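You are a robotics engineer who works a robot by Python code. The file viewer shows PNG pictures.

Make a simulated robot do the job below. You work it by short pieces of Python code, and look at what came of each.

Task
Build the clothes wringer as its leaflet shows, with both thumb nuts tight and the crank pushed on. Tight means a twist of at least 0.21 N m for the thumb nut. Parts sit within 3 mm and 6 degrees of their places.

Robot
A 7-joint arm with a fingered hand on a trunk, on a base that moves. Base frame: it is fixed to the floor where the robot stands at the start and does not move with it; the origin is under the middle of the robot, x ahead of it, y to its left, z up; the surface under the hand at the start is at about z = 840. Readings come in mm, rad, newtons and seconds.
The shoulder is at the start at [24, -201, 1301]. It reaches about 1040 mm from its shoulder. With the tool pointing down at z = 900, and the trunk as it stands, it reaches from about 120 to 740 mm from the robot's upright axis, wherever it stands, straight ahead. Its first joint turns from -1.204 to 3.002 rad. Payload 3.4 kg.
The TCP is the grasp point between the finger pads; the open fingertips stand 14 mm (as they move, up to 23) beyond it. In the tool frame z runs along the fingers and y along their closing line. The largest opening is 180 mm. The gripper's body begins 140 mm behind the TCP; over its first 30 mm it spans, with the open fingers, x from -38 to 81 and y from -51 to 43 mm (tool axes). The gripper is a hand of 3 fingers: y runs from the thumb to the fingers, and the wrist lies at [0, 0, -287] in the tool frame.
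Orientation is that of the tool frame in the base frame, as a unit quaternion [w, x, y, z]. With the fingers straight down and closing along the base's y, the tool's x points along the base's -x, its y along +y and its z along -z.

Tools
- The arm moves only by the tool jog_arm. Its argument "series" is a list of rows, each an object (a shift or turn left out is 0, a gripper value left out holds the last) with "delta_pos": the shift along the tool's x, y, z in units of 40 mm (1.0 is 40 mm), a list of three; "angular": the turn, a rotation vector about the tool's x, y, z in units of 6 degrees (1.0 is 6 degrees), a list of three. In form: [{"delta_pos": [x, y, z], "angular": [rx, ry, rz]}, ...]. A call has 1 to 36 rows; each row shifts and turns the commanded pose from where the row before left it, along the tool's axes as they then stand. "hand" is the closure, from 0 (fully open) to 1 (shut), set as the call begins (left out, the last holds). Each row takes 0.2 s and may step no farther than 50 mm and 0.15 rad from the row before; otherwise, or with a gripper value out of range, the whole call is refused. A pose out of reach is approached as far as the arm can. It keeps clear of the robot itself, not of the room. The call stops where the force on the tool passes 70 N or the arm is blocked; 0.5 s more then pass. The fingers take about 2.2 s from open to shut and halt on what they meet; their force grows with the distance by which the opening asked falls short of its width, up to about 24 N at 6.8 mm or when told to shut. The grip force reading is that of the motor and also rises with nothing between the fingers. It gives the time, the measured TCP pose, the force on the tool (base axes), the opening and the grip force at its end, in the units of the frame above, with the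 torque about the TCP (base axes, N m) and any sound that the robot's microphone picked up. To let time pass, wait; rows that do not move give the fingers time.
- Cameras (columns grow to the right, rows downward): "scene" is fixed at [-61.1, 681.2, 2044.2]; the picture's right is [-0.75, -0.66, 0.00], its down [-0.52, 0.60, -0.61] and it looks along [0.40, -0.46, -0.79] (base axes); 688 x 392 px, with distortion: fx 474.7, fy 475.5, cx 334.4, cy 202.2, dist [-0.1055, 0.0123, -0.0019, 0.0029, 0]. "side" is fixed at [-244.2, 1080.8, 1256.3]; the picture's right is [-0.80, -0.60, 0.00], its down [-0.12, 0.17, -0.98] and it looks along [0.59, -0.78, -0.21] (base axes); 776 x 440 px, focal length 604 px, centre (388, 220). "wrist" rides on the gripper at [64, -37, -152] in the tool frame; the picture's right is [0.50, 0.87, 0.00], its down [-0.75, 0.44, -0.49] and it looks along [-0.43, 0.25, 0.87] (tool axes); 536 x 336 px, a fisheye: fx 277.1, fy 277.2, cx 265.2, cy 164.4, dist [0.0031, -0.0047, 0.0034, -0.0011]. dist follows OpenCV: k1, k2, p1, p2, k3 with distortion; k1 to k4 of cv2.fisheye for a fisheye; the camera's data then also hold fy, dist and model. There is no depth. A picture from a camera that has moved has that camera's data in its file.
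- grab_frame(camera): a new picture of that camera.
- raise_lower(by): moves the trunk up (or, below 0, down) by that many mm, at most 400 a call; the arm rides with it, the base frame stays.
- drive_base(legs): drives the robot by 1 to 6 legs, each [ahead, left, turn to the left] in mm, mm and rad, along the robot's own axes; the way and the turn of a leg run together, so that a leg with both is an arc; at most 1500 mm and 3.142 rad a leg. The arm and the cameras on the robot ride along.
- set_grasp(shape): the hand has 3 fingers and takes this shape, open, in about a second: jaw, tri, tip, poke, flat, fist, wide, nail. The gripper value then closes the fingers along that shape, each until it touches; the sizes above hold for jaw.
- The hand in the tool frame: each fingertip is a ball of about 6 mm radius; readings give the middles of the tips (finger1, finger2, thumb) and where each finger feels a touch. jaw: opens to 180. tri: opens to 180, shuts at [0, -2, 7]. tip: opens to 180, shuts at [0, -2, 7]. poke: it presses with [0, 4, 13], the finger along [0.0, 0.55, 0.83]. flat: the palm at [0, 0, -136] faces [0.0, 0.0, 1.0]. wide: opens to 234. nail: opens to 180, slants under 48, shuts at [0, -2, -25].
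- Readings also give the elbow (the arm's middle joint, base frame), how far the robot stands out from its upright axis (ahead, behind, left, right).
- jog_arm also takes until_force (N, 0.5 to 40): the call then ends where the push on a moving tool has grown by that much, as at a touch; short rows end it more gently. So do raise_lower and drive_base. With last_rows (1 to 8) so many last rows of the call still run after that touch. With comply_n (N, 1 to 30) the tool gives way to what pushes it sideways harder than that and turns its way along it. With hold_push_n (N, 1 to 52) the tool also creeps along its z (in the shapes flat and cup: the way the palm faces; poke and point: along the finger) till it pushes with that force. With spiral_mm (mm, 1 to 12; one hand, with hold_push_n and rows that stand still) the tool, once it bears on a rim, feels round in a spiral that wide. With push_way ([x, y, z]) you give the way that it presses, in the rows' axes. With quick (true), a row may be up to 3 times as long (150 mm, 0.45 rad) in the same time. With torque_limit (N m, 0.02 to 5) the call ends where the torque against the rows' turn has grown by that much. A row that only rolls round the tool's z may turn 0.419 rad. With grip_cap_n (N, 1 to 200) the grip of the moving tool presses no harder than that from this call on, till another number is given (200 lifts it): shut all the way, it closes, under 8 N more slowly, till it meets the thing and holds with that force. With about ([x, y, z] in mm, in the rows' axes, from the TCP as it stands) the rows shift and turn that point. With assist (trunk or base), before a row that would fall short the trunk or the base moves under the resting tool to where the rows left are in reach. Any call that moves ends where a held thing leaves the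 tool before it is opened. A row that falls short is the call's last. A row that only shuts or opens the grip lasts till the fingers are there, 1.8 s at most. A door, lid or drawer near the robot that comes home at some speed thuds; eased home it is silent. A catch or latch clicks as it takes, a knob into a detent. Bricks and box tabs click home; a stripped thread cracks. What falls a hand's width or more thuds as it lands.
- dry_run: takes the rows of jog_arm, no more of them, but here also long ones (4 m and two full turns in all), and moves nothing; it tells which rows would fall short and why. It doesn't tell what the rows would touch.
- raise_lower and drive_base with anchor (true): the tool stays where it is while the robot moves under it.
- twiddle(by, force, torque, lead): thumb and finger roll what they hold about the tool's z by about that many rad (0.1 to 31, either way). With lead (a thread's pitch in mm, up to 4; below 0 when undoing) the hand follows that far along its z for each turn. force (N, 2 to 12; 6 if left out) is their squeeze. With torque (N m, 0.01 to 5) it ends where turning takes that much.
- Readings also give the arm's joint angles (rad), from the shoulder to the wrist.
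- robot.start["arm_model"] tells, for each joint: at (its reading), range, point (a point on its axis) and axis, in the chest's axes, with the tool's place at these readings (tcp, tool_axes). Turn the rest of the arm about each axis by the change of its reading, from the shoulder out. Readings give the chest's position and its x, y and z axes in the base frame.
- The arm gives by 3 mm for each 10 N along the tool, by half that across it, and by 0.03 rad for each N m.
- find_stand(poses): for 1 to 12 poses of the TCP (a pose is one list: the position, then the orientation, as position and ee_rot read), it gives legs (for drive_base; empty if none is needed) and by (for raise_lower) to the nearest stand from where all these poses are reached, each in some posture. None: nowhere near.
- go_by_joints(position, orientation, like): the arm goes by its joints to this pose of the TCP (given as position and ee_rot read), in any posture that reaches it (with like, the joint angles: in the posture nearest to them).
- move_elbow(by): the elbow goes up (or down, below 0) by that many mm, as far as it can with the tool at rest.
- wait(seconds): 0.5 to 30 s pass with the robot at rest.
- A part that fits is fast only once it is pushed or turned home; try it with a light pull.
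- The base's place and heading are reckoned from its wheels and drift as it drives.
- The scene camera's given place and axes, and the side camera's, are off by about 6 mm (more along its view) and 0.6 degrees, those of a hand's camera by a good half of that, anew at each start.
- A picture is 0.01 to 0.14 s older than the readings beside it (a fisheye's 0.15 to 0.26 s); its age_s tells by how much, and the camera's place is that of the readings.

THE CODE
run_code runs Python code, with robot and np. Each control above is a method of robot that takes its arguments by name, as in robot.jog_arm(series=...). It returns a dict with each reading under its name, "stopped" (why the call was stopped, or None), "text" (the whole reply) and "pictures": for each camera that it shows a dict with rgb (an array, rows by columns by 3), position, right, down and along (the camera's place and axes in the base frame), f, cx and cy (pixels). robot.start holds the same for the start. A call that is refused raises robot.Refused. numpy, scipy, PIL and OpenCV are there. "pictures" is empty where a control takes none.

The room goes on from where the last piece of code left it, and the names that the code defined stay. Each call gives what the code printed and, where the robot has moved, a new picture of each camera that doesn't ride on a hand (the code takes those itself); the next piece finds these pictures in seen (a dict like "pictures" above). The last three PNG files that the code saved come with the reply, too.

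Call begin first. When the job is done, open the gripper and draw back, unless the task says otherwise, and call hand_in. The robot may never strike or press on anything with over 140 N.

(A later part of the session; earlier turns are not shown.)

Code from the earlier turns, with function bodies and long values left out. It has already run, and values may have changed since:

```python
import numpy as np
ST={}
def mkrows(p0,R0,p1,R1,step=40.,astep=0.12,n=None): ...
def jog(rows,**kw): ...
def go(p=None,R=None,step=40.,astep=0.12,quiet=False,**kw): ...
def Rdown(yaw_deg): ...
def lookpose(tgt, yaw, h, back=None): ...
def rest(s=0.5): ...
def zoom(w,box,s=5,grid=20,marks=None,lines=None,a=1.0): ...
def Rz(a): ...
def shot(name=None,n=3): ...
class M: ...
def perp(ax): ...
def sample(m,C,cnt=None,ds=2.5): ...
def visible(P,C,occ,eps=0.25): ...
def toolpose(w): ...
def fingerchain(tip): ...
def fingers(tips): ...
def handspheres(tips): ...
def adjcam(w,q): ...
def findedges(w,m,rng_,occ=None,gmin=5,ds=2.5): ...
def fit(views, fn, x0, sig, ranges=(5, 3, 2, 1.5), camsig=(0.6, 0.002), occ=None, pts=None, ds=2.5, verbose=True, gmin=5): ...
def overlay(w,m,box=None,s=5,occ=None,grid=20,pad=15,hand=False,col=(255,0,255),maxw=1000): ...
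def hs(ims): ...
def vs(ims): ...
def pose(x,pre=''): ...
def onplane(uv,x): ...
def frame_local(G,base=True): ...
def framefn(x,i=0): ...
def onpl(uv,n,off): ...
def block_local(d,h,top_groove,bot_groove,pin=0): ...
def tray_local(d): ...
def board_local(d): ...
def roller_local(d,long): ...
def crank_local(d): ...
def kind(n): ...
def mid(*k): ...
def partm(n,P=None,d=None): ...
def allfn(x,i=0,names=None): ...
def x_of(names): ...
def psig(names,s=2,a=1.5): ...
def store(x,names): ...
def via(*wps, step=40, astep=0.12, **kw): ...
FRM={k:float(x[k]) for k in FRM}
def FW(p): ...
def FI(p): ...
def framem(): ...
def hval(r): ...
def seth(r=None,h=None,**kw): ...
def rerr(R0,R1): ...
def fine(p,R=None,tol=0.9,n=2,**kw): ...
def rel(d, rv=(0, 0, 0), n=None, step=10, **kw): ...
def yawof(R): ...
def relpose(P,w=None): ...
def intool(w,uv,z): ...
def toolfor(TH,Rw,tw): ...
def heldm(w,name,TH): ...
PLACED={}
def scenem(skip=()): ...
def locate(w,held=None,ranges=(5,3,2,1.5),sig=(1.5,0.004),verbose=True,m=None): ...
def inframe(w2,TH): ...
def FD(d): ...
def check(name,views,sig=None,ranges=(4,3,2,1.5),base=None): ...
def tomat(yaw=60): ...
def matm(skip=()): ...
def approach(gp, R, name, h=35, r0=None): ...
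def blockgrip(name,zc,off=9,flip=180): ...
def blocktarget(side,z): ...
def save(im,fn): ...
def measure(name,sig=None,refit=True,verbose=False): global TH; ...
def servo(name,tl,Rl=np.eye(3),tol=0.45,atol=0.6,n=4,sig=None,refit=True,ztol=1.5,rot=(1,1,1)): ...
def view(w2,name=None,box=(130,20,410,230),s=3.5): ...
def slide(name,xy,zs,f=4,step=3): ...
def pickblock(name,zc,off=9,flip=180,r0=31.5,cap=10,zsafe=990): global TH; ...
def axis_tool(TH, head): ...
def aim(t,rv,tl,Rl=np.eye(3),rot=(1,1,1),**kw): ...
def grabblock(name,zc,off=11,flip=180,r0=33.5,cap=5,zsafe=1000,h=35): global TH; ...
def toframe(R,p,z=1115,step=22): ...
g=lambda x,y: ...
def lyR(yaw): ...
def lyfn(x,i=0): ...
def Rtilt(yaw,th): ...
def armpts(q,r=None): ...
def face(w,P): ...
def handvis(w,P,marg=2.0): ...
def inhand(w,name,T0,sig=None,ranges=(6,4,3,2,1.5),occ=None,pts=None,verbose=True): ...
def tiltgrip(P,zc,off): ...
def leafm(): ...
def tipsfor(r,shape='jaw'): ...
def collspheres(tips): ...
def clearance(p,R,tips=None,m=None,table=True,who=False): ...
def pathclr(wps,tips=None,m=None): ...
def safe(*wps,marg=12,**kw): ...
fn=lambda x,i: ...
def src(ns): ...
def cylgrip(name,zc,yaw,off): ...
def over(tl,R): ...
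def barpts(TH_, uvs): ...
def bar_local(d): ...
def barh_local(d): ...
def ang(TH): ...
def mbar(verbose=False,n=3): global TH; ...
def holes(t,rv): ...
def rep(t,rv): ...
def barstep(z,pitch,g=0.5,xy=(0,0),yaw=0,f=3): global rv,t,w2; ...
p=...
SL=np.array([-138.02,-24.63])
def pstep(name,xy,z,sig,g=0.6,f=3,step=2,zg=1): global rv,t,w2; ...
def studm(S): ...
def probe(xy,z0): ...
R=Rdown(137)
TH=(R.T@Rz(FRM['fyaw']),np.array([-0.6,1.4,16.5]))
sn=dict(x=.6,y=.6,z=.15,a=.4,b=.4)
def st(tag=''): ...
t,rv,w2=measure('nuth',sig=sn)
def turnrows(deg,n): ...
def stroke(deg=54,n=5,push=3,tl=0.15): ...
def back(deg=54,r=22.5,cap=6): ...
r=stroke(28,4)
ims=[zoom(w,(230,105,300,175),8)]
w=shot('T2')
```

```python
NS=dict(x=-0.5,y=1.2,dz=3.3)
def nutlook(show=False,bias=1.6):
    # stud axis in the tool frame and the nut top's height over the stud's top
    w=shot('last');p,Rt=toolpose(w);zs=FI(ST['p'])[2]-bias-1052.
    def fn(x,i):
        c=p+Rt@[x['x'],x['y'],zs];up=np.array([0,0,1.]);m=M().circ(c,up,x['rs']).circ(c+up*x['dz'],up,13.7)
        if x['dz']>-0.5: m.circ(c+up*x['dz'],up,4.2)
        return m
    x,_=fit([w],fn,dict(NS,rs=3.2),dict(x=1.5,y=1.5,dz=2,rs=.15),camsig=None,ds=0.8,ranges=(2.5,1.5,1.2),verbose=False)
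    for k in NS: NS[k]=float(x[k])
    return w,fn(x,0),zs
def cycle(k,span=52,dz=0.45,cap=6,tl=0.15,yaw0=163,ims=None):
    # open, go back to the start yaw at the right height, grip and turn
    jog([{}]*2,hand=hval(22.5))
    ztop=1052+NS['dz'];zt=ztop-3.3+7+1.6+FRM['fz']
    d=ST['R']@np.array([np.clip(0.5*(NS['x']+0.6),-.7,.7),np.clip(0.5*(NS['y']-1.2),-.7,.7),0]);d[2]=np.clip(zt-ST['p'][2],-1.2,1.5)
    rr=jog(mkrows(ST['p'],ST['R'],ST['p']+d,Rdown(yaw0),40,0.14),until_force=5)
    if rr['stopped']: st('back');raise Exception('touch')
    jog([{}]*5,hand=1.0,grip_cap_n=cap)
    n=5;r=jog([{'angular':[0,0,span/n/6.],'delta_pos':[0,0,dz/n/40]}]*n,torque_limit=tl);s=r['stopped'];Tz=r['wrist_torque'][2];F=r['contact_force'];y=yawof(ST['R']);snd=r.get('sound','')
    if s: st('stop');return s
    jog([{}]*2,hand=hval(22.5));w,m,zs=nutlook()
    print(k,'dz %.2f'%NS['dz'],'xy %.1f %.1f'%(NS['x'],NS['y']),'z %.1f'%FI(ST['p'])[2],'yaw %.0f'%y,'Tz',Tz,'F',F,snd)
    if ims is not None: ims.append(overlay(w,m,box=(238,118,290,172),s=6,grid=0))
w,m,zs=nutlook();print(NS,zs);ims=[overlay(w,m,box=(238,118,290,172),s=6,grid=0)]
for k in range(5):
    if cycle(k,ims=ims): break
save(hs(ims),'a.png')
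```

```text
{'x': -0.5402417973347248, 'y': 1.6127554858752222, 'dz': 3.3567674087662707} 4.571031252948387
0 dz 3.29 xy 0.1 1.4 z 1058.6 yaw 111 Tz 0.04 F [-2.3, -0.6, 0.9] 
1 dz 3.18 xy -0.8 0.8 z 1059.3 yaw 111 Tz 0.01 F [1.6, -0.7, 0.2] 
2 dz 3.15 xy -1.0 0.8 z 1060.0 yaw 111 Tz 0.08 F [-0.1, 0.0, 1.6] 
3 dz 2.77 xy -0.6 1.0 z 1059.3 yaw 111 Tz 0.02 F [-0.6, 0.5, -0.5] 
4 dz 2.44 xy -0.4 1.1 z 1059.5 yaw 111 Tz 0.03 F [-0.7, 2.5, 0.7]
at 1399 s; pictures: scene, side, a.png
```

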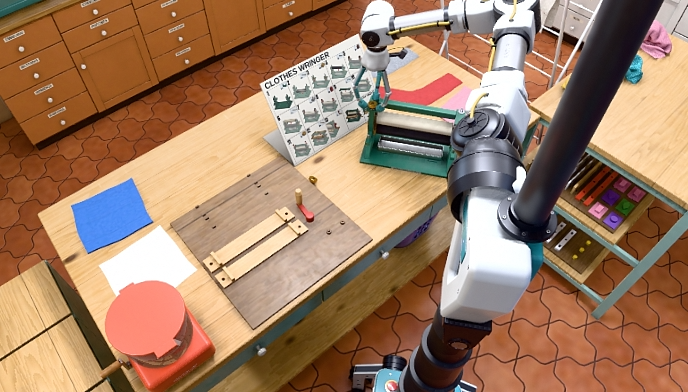

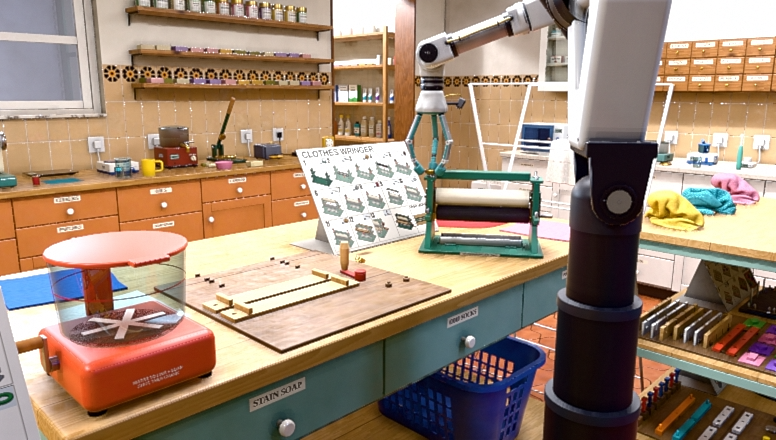

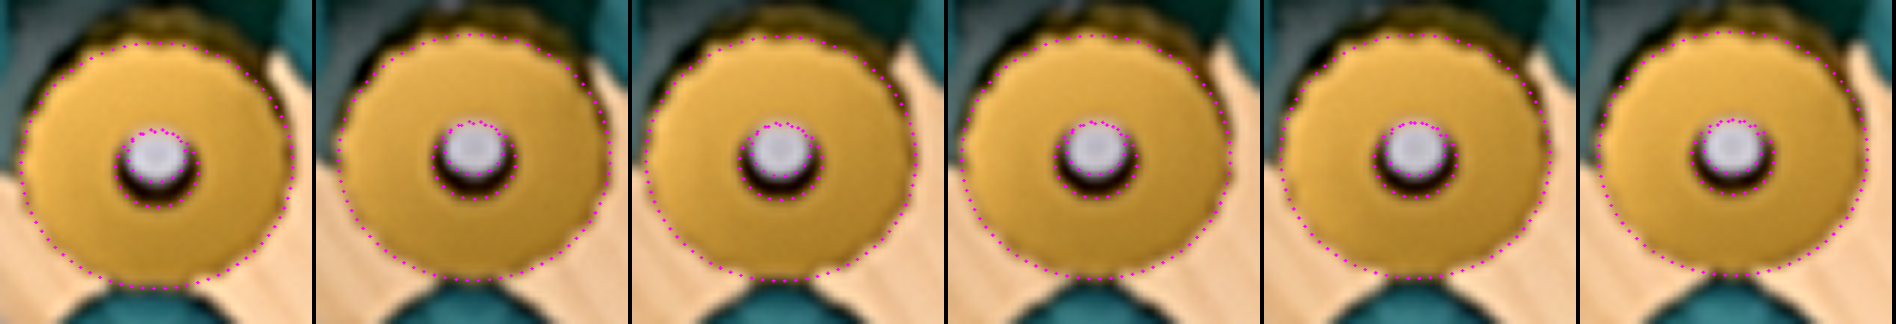

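```python
ims=[]
for k in range(5,20):
    if cycle(k,ims=ims): break
save(vs([hs(ims[i:i+5]) for i in range(0,len(ims),5)]) if len(ims)%5==0 else hs(ims[-5:]),'a.png')
```

```text
5 dz 2.10 xy -0.1 0.9 z 1058.6 yaw 111 Tz 0.04 F [-0.1, 1.4, 0.0] 
6 dz 2.16 xy -0.3 1.0 z 1059.3 yaw 111 Tz 0.04 F [-2.6, 0.6, -0.6] 
7 dz 1.95 xy -0.9 1.3 z 1059.7 yaw 111 Tz 0.04 F [-2.2, -0.7, 0.1] 
8 dz 1.88 xy -0.9 1.4 z 1058.5 yaw 111 Tz 0.03 F [-1.7, 1.2, 0.8] 
9 dz 1.47 xy -0.9 1.2 z 1058.2 yaw 111 Tz 0.04 F [-2.1, -0.3, -0.4] 
10 dz 1.72 xy -0.4 1.3 z 1059.7 yaw 111 Tz 0.05 F [-1.9, 0.0, 0.8] 
11 dz 1.26 xy 0.2 1.3 z 1057.0 yaw 111 Tz 0.03 F [-1.8, -0.2, 0.7] 
12 dz 2.93 xy -0.6 0.9 z 1059.8 yaw 111 Tz 0.05 F [1.4, 0.8, 1.0] 
13 dz 1.12 xy -0.6 0.7 z 1057.9 yaw 111 Tz 0.02 F [0.2, 0.7, -0.4] 
14 dz 1.00 xy -0.5 1.3 z 1058.4 yaw 111 Tz 0.01 F [-2.3, 1.9, 1.2] 
15 dz 0.73 xy 0.1 0.8 z 1057.4 yaw 111 Tz 0.03 F [-0.7, 0.8, 1.0] 
16 dz 0.53 xy -0.6 0.9 z 1057.8 yaw 111 Tz 0.04 F [-2.2, 0.6, 0.5] 
17 dz 0.25 xy -0.8 1.2 z 1056.6 yaw 111 Tz 0.01 F [-2.2, -0.1, 0.5] 
18 dz 0.53 xy -1.0 1.6 z 1059.0 yaw 111 Tz 0.02 F [-2.5, -1.8, -0.3] 
19 dz 0.28 xy -0.4 1.4 z 1056.3 yaw 111 Tz 0.02 F [-1.6, 0.4, -0.3]
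at 1514 s; pictures: scene, side, a.png
```

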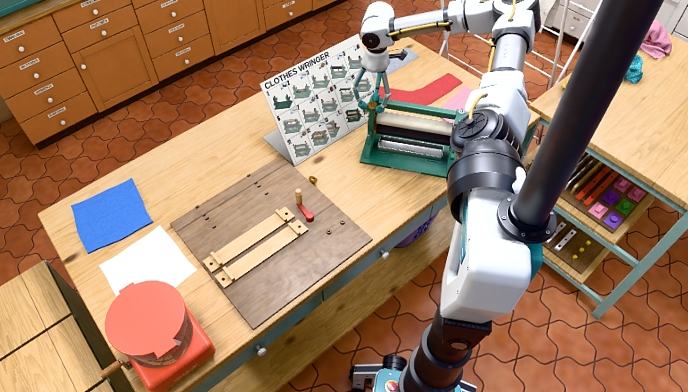

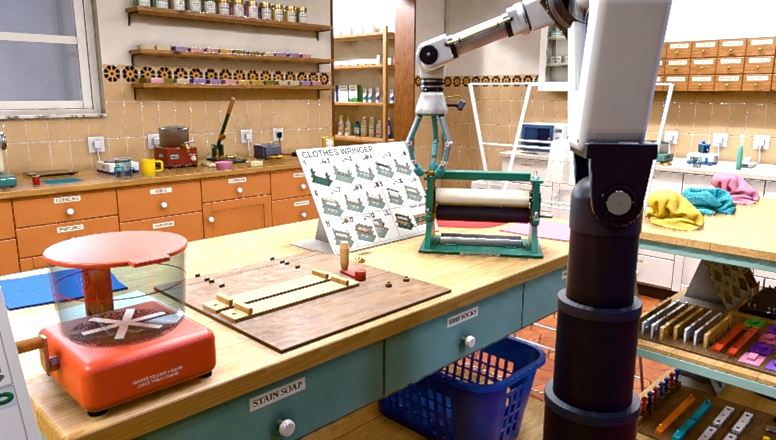

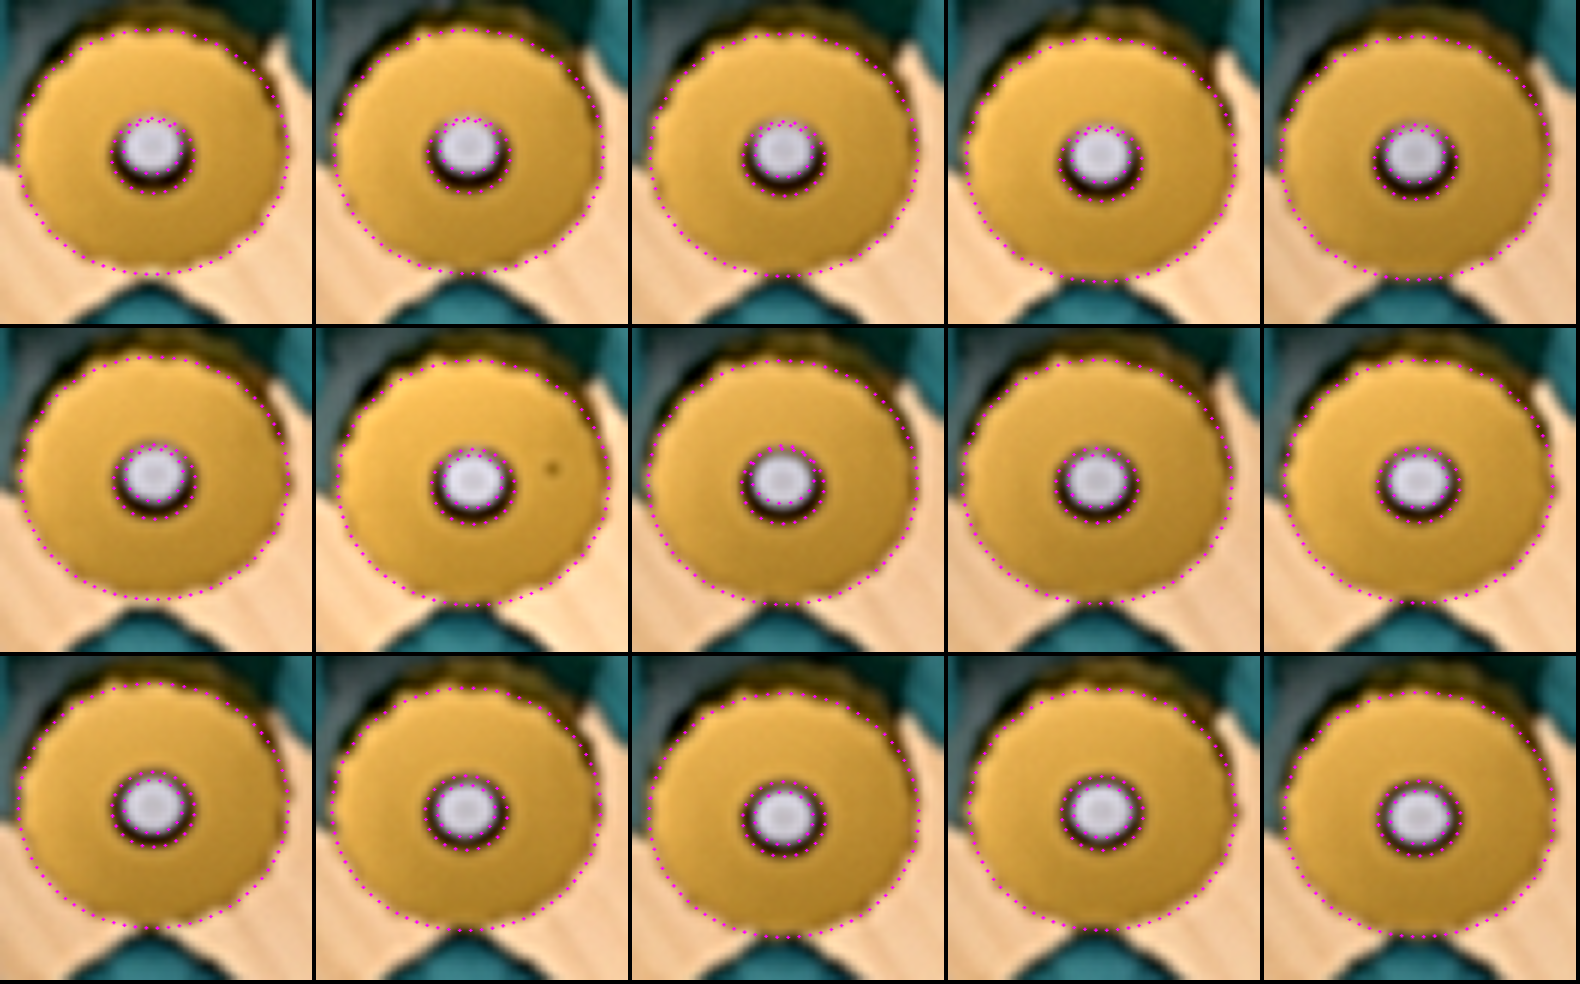

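```python
ims=[]
for k in range(20,40):
    if cycle(k,ims=ims,cap=8,tl=0.13): break
w,m,zs=nutlook();ims.append(overlay(w,m,box=(238,118,290,172),s=6,grid=0));print(NS)
save(hs(ims[-6:]),'a.png')
```

```text
20 dz 0.05 xy -0.6 1.1 z 1056.2 yaw 111 Tz 0.08 F [-2.7, -0.1, 1.1] 
21 dz 0.08 xy -0.4 1.0 z 1057.5 yaw 111 Tz 0.02 F [-3.5, -1.6, 1.3] 
22 dz 0.05 xy -0.6 0.9 z 1057.0 yaw 111 Tz 0.02 F [-2.7, 1.4, 0.0] 
Traceback (most recent call last):
  File "code147", line 3, in <module>
    if cycle(k,ims=ims,cap=8,tl=0.13): break
       ~~~~~^^^^^^^^^^^^^^^^^^^^^^^^^
  File "code145", line 22, in cycle
    jog([{}]*2,hand=hval(22.5));w,m,zs=nutlook()
                                       ~~~~~~~^^
  File "code145", line 9, in nutlook
    x,_=fit([w],fn,dict(NS,rs=3.2),dict(x=1.5,y=1.5,dz=2,rs=.15),camsig=None,ds=0.8,ranges=(2.5,1.5,1.2),verbose=False)
        ~~~^^^^^^^^^^^^^^^^^^^^^^^^^^^^^^^^^^^^^^^^^^^^^^^^^^^^^^^^^^^^^^^^^^^^^^^^^^^^^^^^^^^^^^^^^^^^^^^^^^^^^^^^^^^^
IndexError: index 171 is out of bounds for axis 0 with size 171
at 1546 s; pictures: scene, side
```

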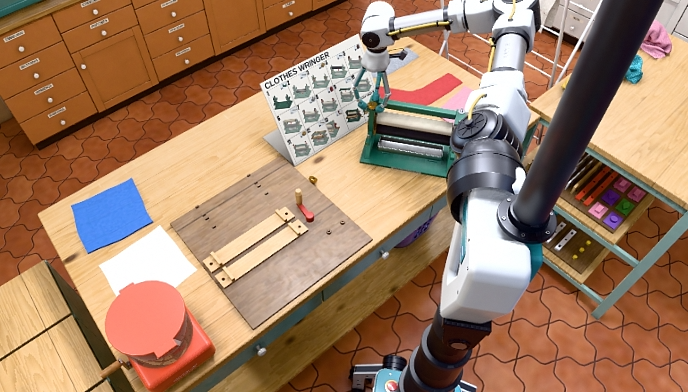

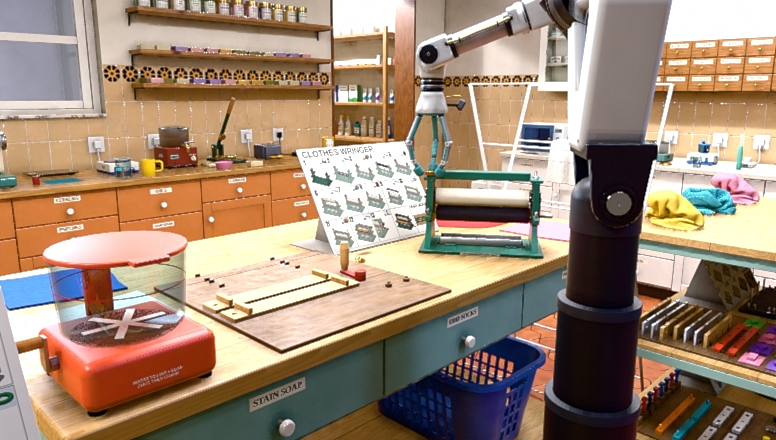

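```python
def nutlook(show=False,bias=1.6):
    w=shot('last');p,Rt=toolpose(w);zs=FI(ST['p'])[2]-bias-1052.;hole=NS['dz']>-0.2
    def fn(x,i):
        c=p+Rt@[x['x'],x['y'],zs];up=np.array([0,0,1.]);m=M().circ(c,up,3.15).circ(c+up*x['dz'],up,13.7)
        if hole: m.circ(c+up*x['dz'],up,4.2)
        return m
    x,_=fit([w],fn,dict(NS),dict(x=1.5,y=1.5,dz=1),camsig=None,ds=0.8,ranges=(2.5,1.5,1.2),verbose=False)
    for k in NS: NS[k]=float(x[k])
    return w,fn(x,0),zs
ims=[];w,m,zs=nutlook();print(NS)
for k in range(24,42):
    if cycle(k,ims=ims,cap=8,tl=0.13): break
w,m,zs=nutlook();ims.append(overlay(w,m,box=(238,118,290,172),s=6,grid=0));print(NS)
save(hs(ims[-6:]),'a.png')
```

```text
{'x': -0.11173133520115941, 'y': 0.911532794137519, 'dz': -0.8521649848226801}
24 dz -0.72 xy -0.7 1.4 z 1056.7 yaw 111 Tz 0.03 F [-1.7, 0.4, 0.5] 
25 dz -0.79 xy -1.0 1.6 z 1056.5 yaw 111 Tz 0.03 F [-3.3, 0.6, 0.2] 
26 dz -0.94 xy -0.8 1.4 z 1055.8 yaw 111 Tz 0.03 F [-2.1, 0.5, 0.5] 
27 dz -1.45 xy -0.3 1.0 z 1055.8 yaw 112 Tz 0.02 F [-2.0, -0.7, 0.4] 
28 dz -1.16 xy -0.8 1.4 z 1056.0 yaw 111 Tz 0.1 F [-2.5, 1.0, 0.6] 
stop z 1054.6 xy [-136.   -24.9] yaw 118.0 F [-2.2, -1.1, 0.5] None T [0.03, -0.01, 0.1] w 22.8 ff 7.8 stopped in row 5: the torque grew by the amount asked; the commanded pose is now the measured one 
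{'x': -1.7538714399912658, 'y': 0.5660777918439612, 'dz': -0.8489486938579671}
at 1592 s; pictures: scene, side, a.png
```

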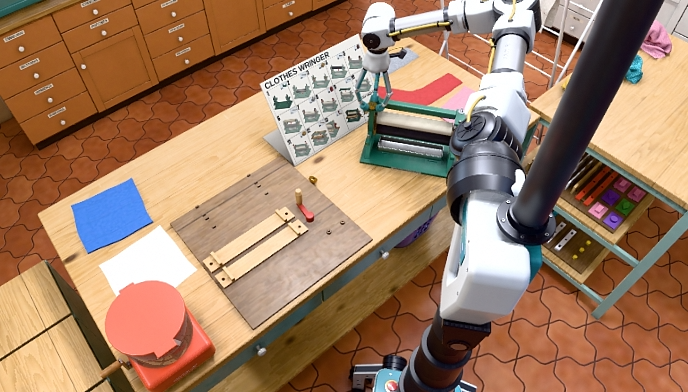

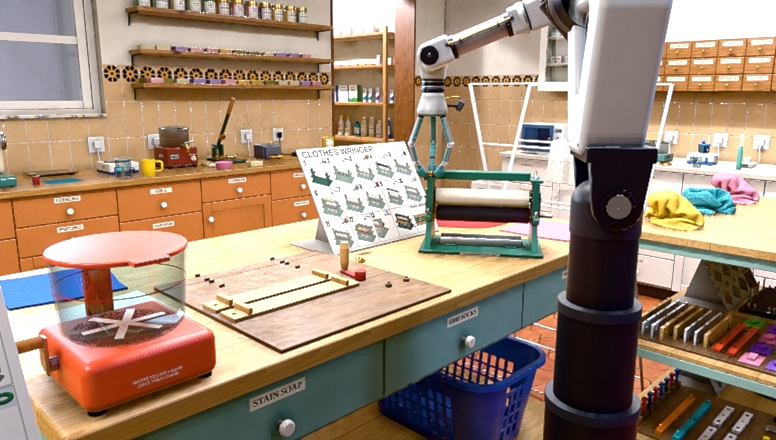

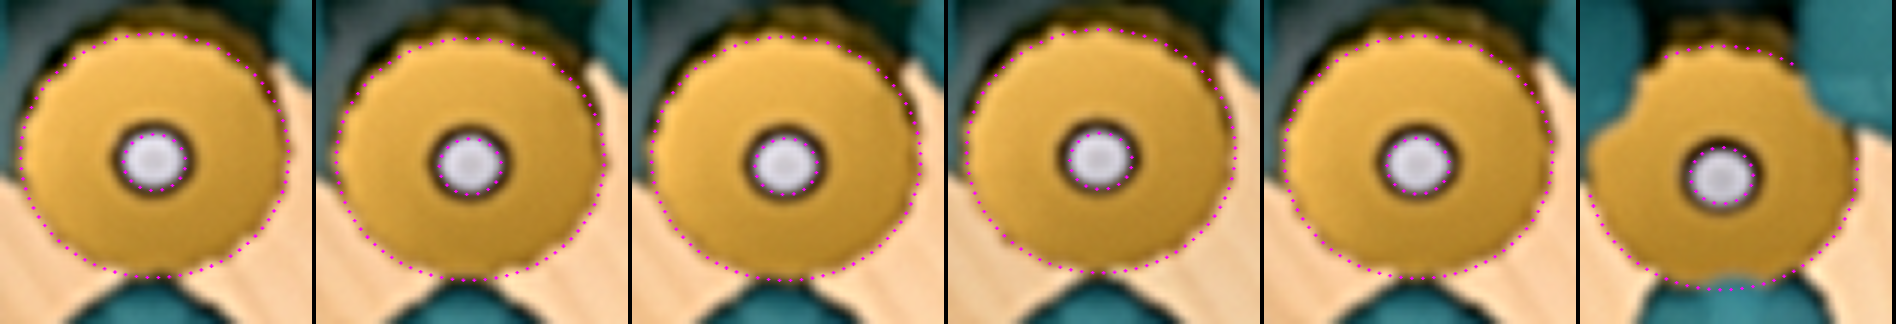

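```python
def Tz(n=4):
    v=[]
    for i in range(n): v.append(jog([{}])['wrist_torque'][2])
    return float(np.mean(v))
def regrip(yaw0,z,cap):
    jog([{}]*2,hand=hval(23));w,m,zs=nutlook()
    d=ST['R']@np.array([np.clip(0.8*(NS['x']+0.6),-1.2,1.2),np.clip(0.8*(NS['y']-1.0),-1.2,1.2),0]);d[2]=z+FRM['fz']-ST['p'][2]
    rr=jog(mkrows(ST['p'],ST['R'],ST['p']+d,Rdown(yaw0),40,0.14),until_force=5)
    if rr['stopped']: st('back');raise Exception('touch')
    T0=Tz(5);jog([{}]*8,hand=1.0,grip_cap_n=cap);st('grip');print('zero',T0,ST['r']['touch'],ST['r']['fingertips']);return T0
def tighten(T0,goal,ymin,step=4,nmax=14):
    for i in range(nmax):
        if yawof(ST['R'])-step<ymin: return False
        r=jog(turnrows(step,2),torque_limit=0.15);s=r['stopped'];snd=r.get('sound','');T=Tz()-T0
        print('yaw %.1f'%yawof(ST['R']),'T %.3f'%T,'F',ST['r']['contact_force'],'ff',ST['r']['finger_force'],ST['r']['fingertips'],s or '',snd)
        if T>=goal: return True
    return False
T0=regrip(160,1053.7,16);w=shot('T3');ims=[zoom(w,(230,110,300,180),9)]
done=tighten(T0,0.29,114);print(done)
w=shot('T4');ims.append(zoom(w,(230,110,300,180),9));save(hs(ims),'a.png')
```

```text
grip z 1053.6 xy [-137.7  -24.2] yaw 160.0 F [-1.3, -0.6, 0.2] [-0.45, 0.39, 0.22] T [0.02, 0.0, -0.04] w 22.2 ff 11.6  
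zero -0.006 [[11.9, 6.0, 7.7], [-12.0, 6.4, 6.8], [0.2, -13.1, 7.3]] [[14.9, 9.1, 7.2], [-14.4, 8.9, 7.3], [0.4, -15.9, 6.6]]
yaw 156.2 T 0.066 F [-1.6, 1.3, 0.2] ff 16.3 [[15.0, 8.4, 7.3], [-14.2, 10.0, 6.8], [0.2, -16.0, 6.0]]  
yaw 152.4 T 0.151 F [-1.0, 2.6, -3.9] ff 16.0 [[13.1, 8.0, 7.0], [-13.7, 8.9, 6.7], [0.2, -16.0, 6.0]]  
yaw 148.7 T 0.171 F [-1.7, 3.0, -1.7] ff 16.1 [[14.3, 8.9, 6.3], [-15.1, 9.6, 6.9], [0.3, -16.0, 7.4]]  
yaw 144.7 T 0.178 F [-2.3, 3.7, -1.4] ff 16.1 [[14.3, 7.4, 6.9], [-15.1, 9.6, 6.9], [0.0, -17.6, 6.9]]  
yaw 140.7 T 0.216 F [-2.9, 3.8, -0.8] ff 16.0 [[14.3, 7.4, 6.9], [-15.1, 9.6, 6.9], [0.0, -17.6, 6.9]]  
yaw 136.7 T 0.231 F [-2.3, 4.2, -0.9] ff 16.0 [[14.3, 7.4, 6.9], [-15.1, 9.6, 6.9], [0.0, -17.6, 6.9]]  
yaw 132.7 T 0.259 F [-2.8, 4.6, -0.5] ff 16.5 [[14.3, 7.4, 6.9], [-15.1, 9.6, 6.9], [0.0, -17.6, 6.9]]  
yaw 128.6 T 0.274 F [-2.9, 4.0, 0.4] ff 15.8 [[14.3, 7.4, 6.9], [-15.1, 9.6, 6.9], [0.0, -17.6, 6.9]]  
yaw 123.7 T -0.074 F [0.3, -13.0, 0.0] ff 16.2 [[8.1, -0.4, 6.0], [-8.4, -11.1, 1.8], [0.2, -7.8, 4.8]]  
yaw 120.0 T -0.042 F [-1.3, -16.1, -0.3] ff 15.8 [[8.2, 1.1, 5.8], [-6.3, -9.3, 1.4], [-0.1, -6.7, 4.4]]  
yaw 115.9 T 0.011 F [-3.0, -15.4, 0.0] ff 16.0 [[7.3, 1.1, 6.1], [-6.6, -9.7, 2.3], [-0.5, -4.6, 4.8]]  
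False
at 1628 s; pictures: scene, side, a.png
```

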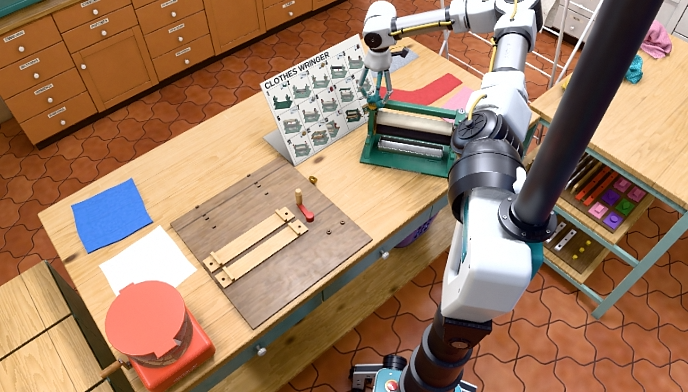

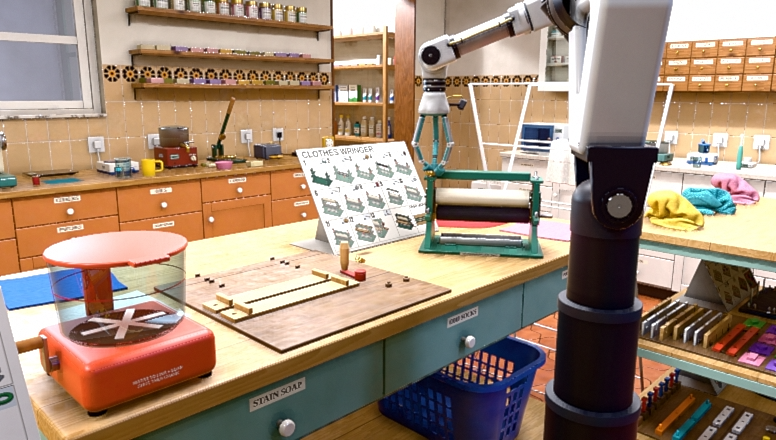

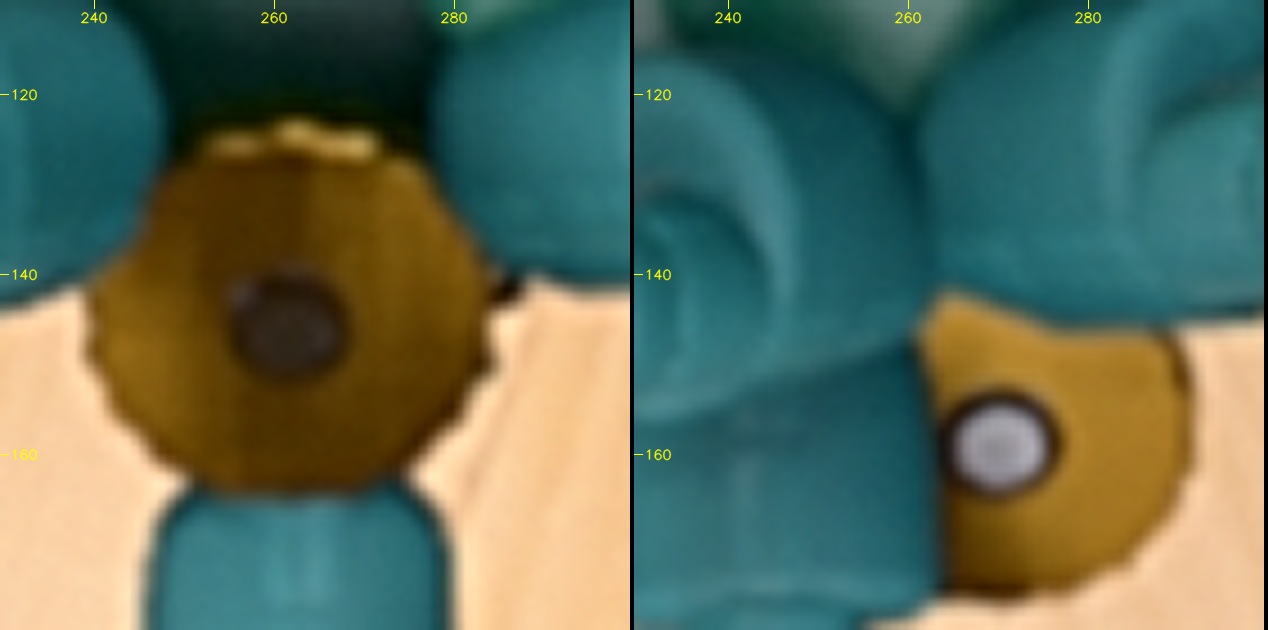

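```python
jog([{}]*3,hand=hval(24));rest();st('open');print(ST['r']['fingertips'],ST['r'].get('touch'))
w=shot('T5');im0=zoom(w,(220,100,310,190),8)
rel([0,0,35],step=8,until_force=5);rest();st('up')
p,R=lookpose(FW([-138,-10,1035]),27,1105);safe((p,R),marg=8);rest();w=shot('T6')
x,_=fit([w],lambda x,i:scenem().tf(np.eye(3),[x['x'],x['y'],0]),dict(x=0,y=0),dict(x=3,y=3),camsig=None,ranges=(6,4,3,2,1.5))
save(hs([im0,overlay(w,scenem(),box=(150,20,380,240),s=4)]),'a.png')
```

```text
open z 1060.2 xy [-125.    -1.8] yaw 115.0 F [3.7, -13.2, 4.3] [3.59, -12.24, 4.1] T [-0.07, -0.11, -0.32] w 33.8 ff 0.1  
[[22.8, 13.2, 8.3], [-19.6, 6.6, 7.2], [-0.4, -24.3, 8.1]] [[21.5, 7.8, 8.3], [-20.7, 13.3, 7.8], None]
up z 1063.3 xy [-129.6   -6.1] yaw 114.6 F [-0.4, -0.2, 0.8] [0.26, 0.86, 1.04] T [-0.05, 0.0, -0.02] w 34.5 ff 0.2  
clearance [2.49]
Traceback (most recent call last):
  File "code150", line 4, in <module>
    p,R=lookpose(FW([-138,-10,1035]),27,1105);safe((p,R),marg=8);rest();w=shot('T6')
                                              ~~~~^^^^^^^^^^^^^^
  File "code86", line 27, in safe
    if c.min()<marg: print('clearance',c);raise Exception('too near')
                                          ^^^^^^^^^^^^^^^^^^^^^^^^^^^
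Exception: too near
at 1633 s; pictures: scene, side
```

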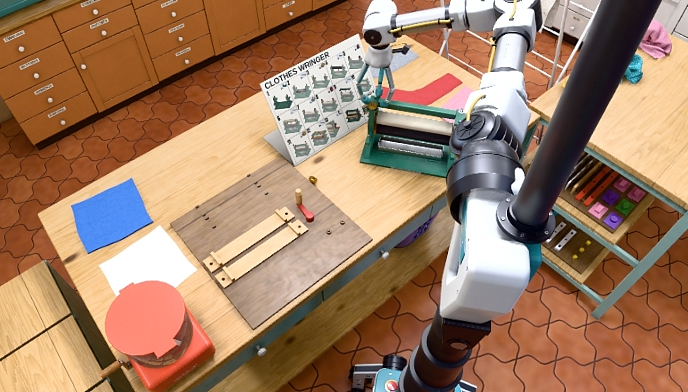

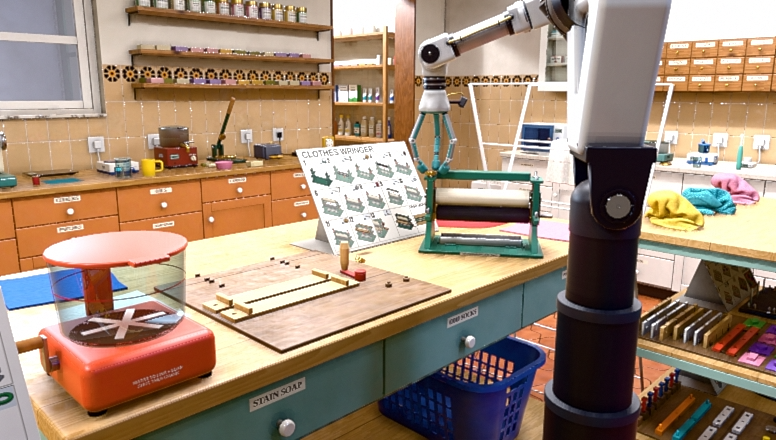

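```python
print(ST['r']['text'])
r=rel([0,0,30],step=5,until_force=8);rest();st('up');print(r['stopped'])
```

```text
clock: 1633.5
position: [621.6, -284.7, 1063.7]
ee_rot: [-0.001, -0.213, 0.977, -0.015]
contact_force: [-0.4, -0.2, 0.8]
mean force: [0.26, 0.86, 1.04]
wrist_torque: [-0.05, 0.0, -0.02]
width: 34.5
finger_force: 0.2
shape: tip
fingertips: [[21.6, 12.3, 6.5], [-20.9, 9.2, 7.3], [-0.4, -24.3, 8.1]]
touch: [-, [-17.8, 10.2, 10.2], -]
joint angles: [0.829, 1.89, -1.189, 1.785, 1.681, -1.211, -1.55]
elbow: [269.0, -320.2, 1477.1]
trunk travel left (down, up): [-512.0, 31.0]
robot x, y, heading: [15.5, 199.0, 0.52]
stands out: [352.0, 289.0, 251.0, 795.0]
chest position: [22.4, 189.3, 1404.3]
chest axes: [[0.8658, 0.5004, -0.0014], [-0.5004, 0.8658, 0.0081], [0.0053, -0.0063, 1.0]]
up z 1092.3 xy [-129.7   -7.1] yaw 114.6 F [1.2, 0.1, -0.3] [-0.04, -0.15, -0.07] T [-0.01, 0.02, -0.01] w 34.0 ff 0.0  
None
at 1637 s; pictures: scene, side
```

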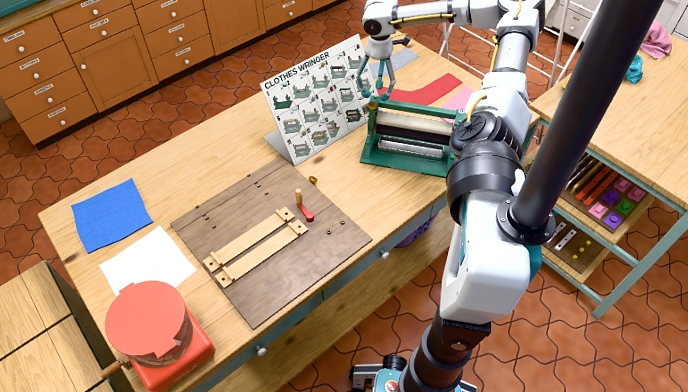

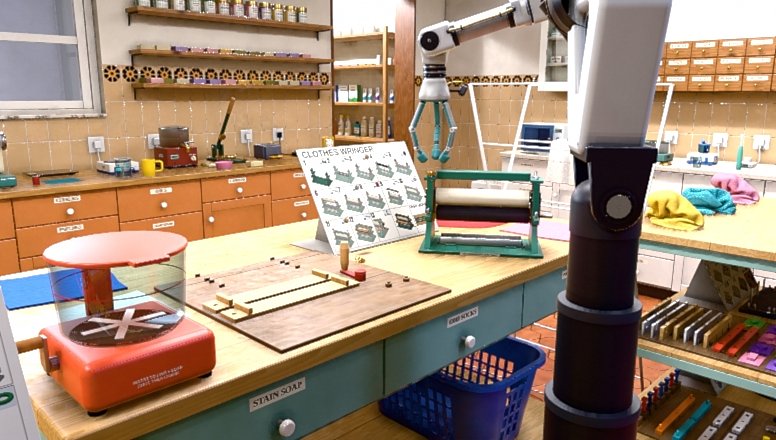

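```python
seth(50)
PLACED['nut1']=(np.eye(3),np.array([*SL,1038.0]))
V=[]
for tgt,yaw,hh in(([-138,-15,1035],27,1105),([-138,-15,1035],-40,1105),([-138,-15,1035],100,1105)):
    p,R=lookpose(FW(tgt),yaw,hh);safe((p,R),marg=8);rest();V.append(shot())
x,_=fit(V,lambda x,i:scenem().tf(np.eye(3),-FW([0,0,0])).tf(Rz(x['a']),FW([0,0,0])+[x['x'],x['y'],0]),dict(x=0,y=0,a=0),dict(x=3,y=3,a=1),ranges=(6,4,3,2,1.5))
x,ws,m,o=check('nut1',V,sig=dict(x=1,y=1,z=3,a=2,b=2))
save(hs([overlay(v,m+o,box=(205,90,325,210),s=5.2) for v in ws]),'a.png')
```

```text
fit x=0.43(0.37) y=0.19(0.37) a=-0.06(0.07) | n=4443 med=0.39
fit x=-137.97(0.18) y=-25.02(0.17) z=1038.58(0.16) a=-1.12(0.89) b=0.21(0.95) | n=325 med=0.29
at 1652 s; pictures: scene, side, a.png
```

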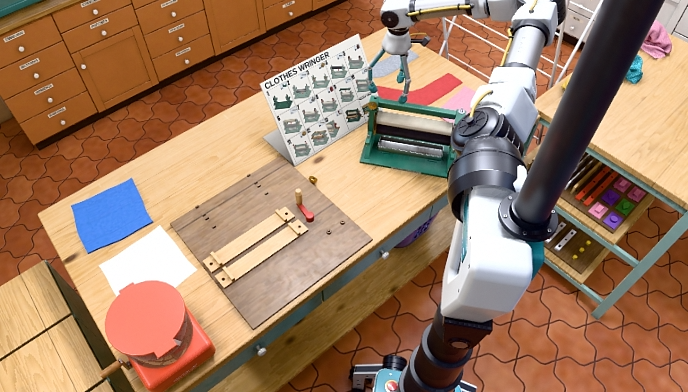

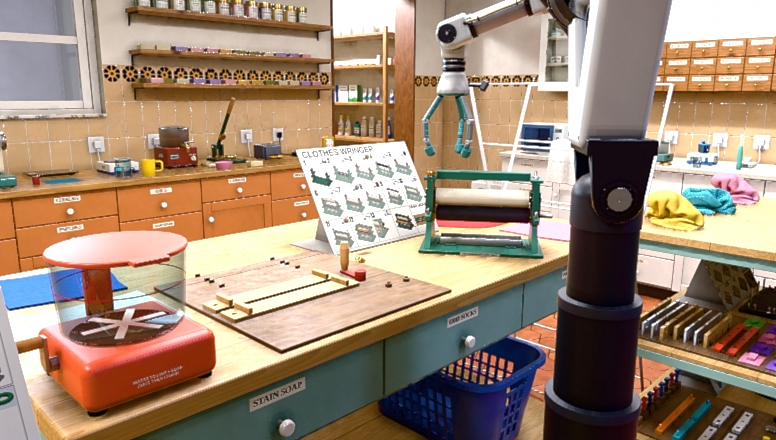

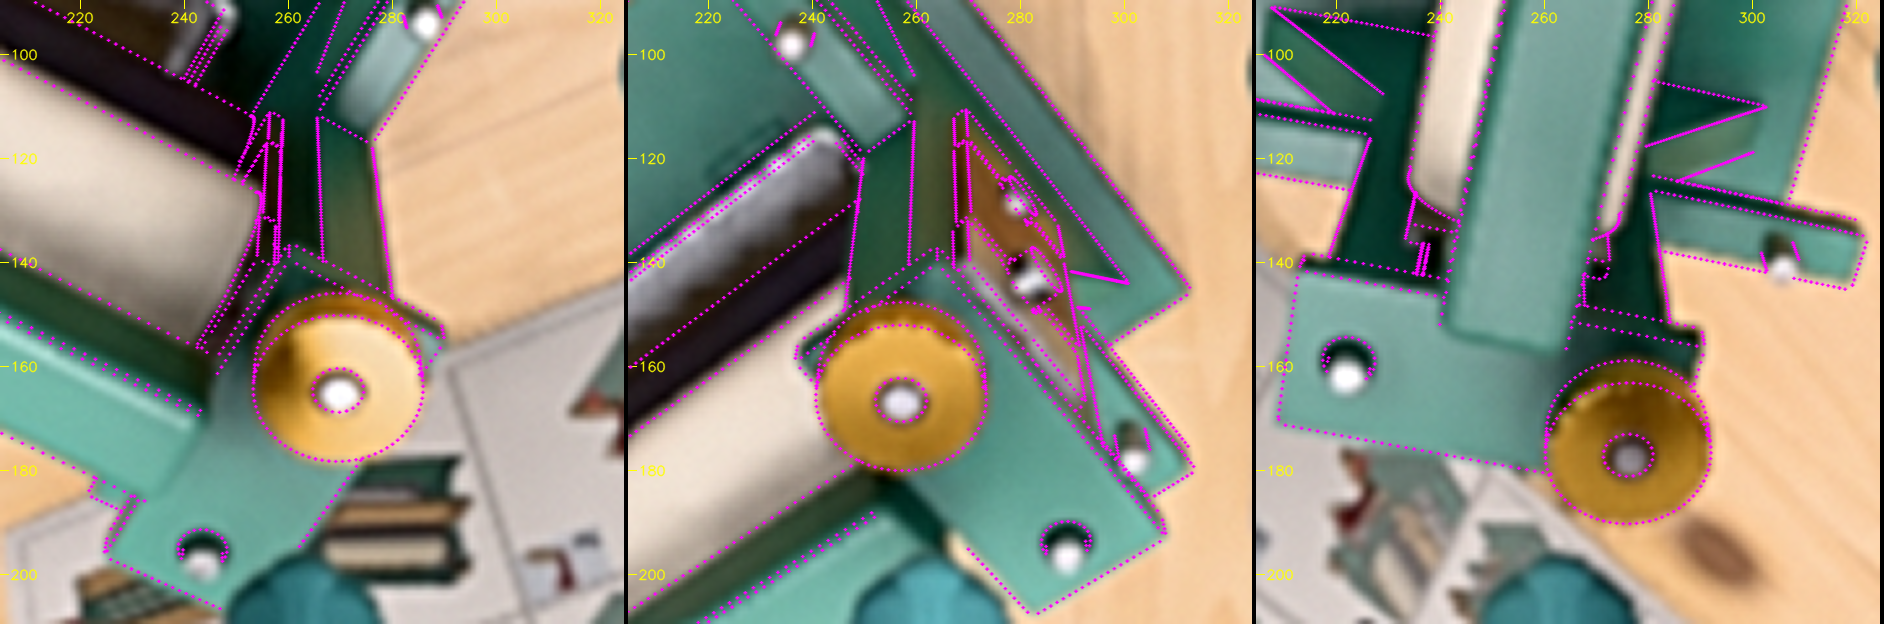

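```python
PLACED['nut1']=(np.eye(3),np.array([*SL,1038.4]))
seth(24);R=Rdown(152)
base=FW([-137.7,-24.2,0])
safe(([base[0],base[1],1095],R),marg=5);fine([base[0],base[1],1068],R,step=8)
NS.update(x=-0.6,y=1.0,dz=-1.4);w,m,zs=nutlook();print(NS);ims=[overlay(w,m,box=(230,100,300,170),s=8)]
d=ST['R']@np.array([NS['x']+0.6,NS['y']-1.0,0]);d[2]=1053.5+FRM['fz']-ST['p'][2]
r=rel(d,step=3,until_force=3);st('down')
w,m,zs=nutlook();print(NS);ims.append(overlay(w,m,box=(230,110,300,180),s=8));save(hs(ims),'a.png')
```

```text
{'x': -0.10349011475462833, 'y': 1.1328515685749365, 'dz': -0.5304432267705019}
down z 1052.4 xy [-136.9  -23.9] yaw 152.1 F [0.1, -0.1, 0.5] None T [-0.01, -0.04, 0.01] w 35.5 ff 0.0  
{'x': -0.11934400361606143, 'y': 0.6158353013344358, 'dz': 0.10848235355014502}
at 1661 s; pictures: scene, side, a.png
```

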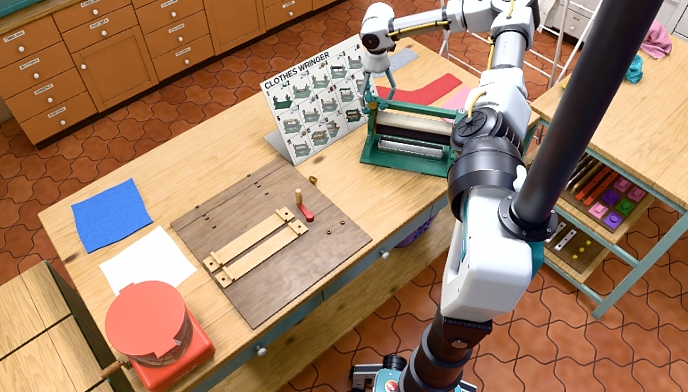

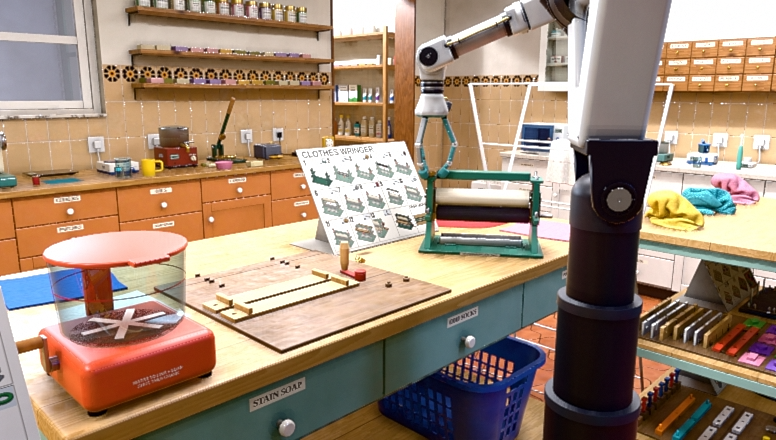

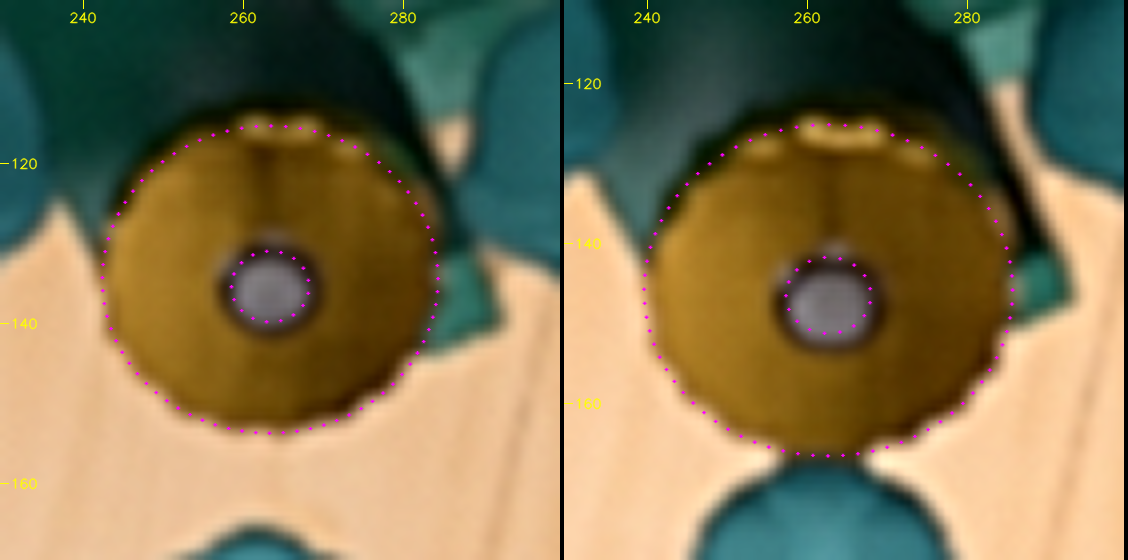

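```python
rel([0,0,2.0]);rest();st('at')
T0=Tz(6);w0=shot('K0',n=5)
jog([{}]*10,hand=1.0,grip_cap_n=24);rest(1);st('grip');print('zero',T0,ST['r']['touch'],ST['r']['fingertips'])
def tighten(T0,goal,ymin,step=2,nmax=20,n=3):
    for i in range(nmax):
        if yawof(ST['R'])-step<ymin: return 'end'
        r=jog(turnrows(step,1));snd=r.get('sound','');T=Tz(n)-T0;F=ST['r']['contact_force']
        print('yaw %.1f'%yawof(ST['R']),'T %.3f'%T,'F',F,'ff',ST['r']['finger_force'],ST['r']['fingertips'],snd)
        if T>=goal: return 'goal'
        if np.hypot(F[0],F[1])>7.5: return 'side'
    return 'n'
res=tighten(T0,0.285,120);print(res,Tz(6)-T0)
jog([{}]*3,hand=hval(24));rest();st('open');y1=yawof(ST['R'])
go(ST['p'],Rdown(152),quiet=True,until_force=4);rest();w1=shot('K1',n=5)
save(hs([zoom(w0,(232,112,296,176),12),zoom(w1,(232,112,296,176),12)]),'a.png')
```

```text
at z 1055.1 xy [-137.2  -23.6] yaw 152.1 F [-0.4, -0.4, 0.4] [-0.14, -0.1, -0.37] T [0.03, 0.03, -0.02] w 35.5 ff 0.2  
grip z 1053.9 xy [-137.3  -21.9] yaw 152.0 F [1.2, -2.8, -0.6] [0.85, -3.21, -0.24] T [0.02, 0.0, -0.04] w 22.2 ff 23.7  
zero 0.0016666666666666661 [[9.9, 7.1, 5.8], [-12.3, 7.1, 6.9], [-0.7, -11.8, 5.7]] [[12.5, 7.9, 6.1], [-15.2, 9.2, 6.6], [-0.2, -14.8, 6.5]]
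yaw 150.0 T 0.055 F [1.4, -3.9, -1.1] ff 24.5 [[12.5, 7.9, 6.1], [-15.2, 9.2, 6.6], [-0.2, -14.8, 6.5]] 
yaw 148.4 T 0.122 F [1.6, -3.7, -0.7] ff 23.8 [[13.1, 6.8, 5.7], [-15.2, 9.2, 6.6], [-0.2, -14.8, 6.5]] 
yaw 146.5 T 0.192 F [0.7, -3.2, 0.4] ff 24.2 [[13.4, 7.2, 6.6], [-15.2, 9.2, 6.6], [-0.2, -14.8, 6.5]] 
yaw 144.8 T 0.235 F [-0.1, -2.3, 0.2] ff 23.9 [[13.4, 7.2, 6.6], [-15.9, 10.0, 7.6], [0.0, -14.8, 7.3]] 
yaw 142.7 T 0.272 F [-0.3, -2.1, 0.4] ff 23.7 [[13.2, 7.4, 5.1], [-14.7, 8.6, 7.6], [0.0, -14.8, 7.3]] 
yaw 140.6 T 0.265 F [-1.3, -3.4, -0.2] ff 23.9 [[13.2, 7.4, 5.1], [-14.7, 8.6, 7.6], [0.0, -14.8, 7.3]] 
yaw 138.7 T 0.292 F [-2.3, -2.8, -1.0] ff 23.8 [[13.7, 8.1, 5.9], [-14.7, 8.6, 7.6], [0.0, -14.8, 7.3]] 
goal 0.28500000000000003
open z 1054.4 xy [-138.5  -24.7] yaw 138.2 F [0.3, 0.5, 0.0] [0.02, -0.09, 0.09] T [0.01, 0.01, 0.01] w 37.3 ff 0.0
at 1686 s; pictures: scene, side, a.png
```

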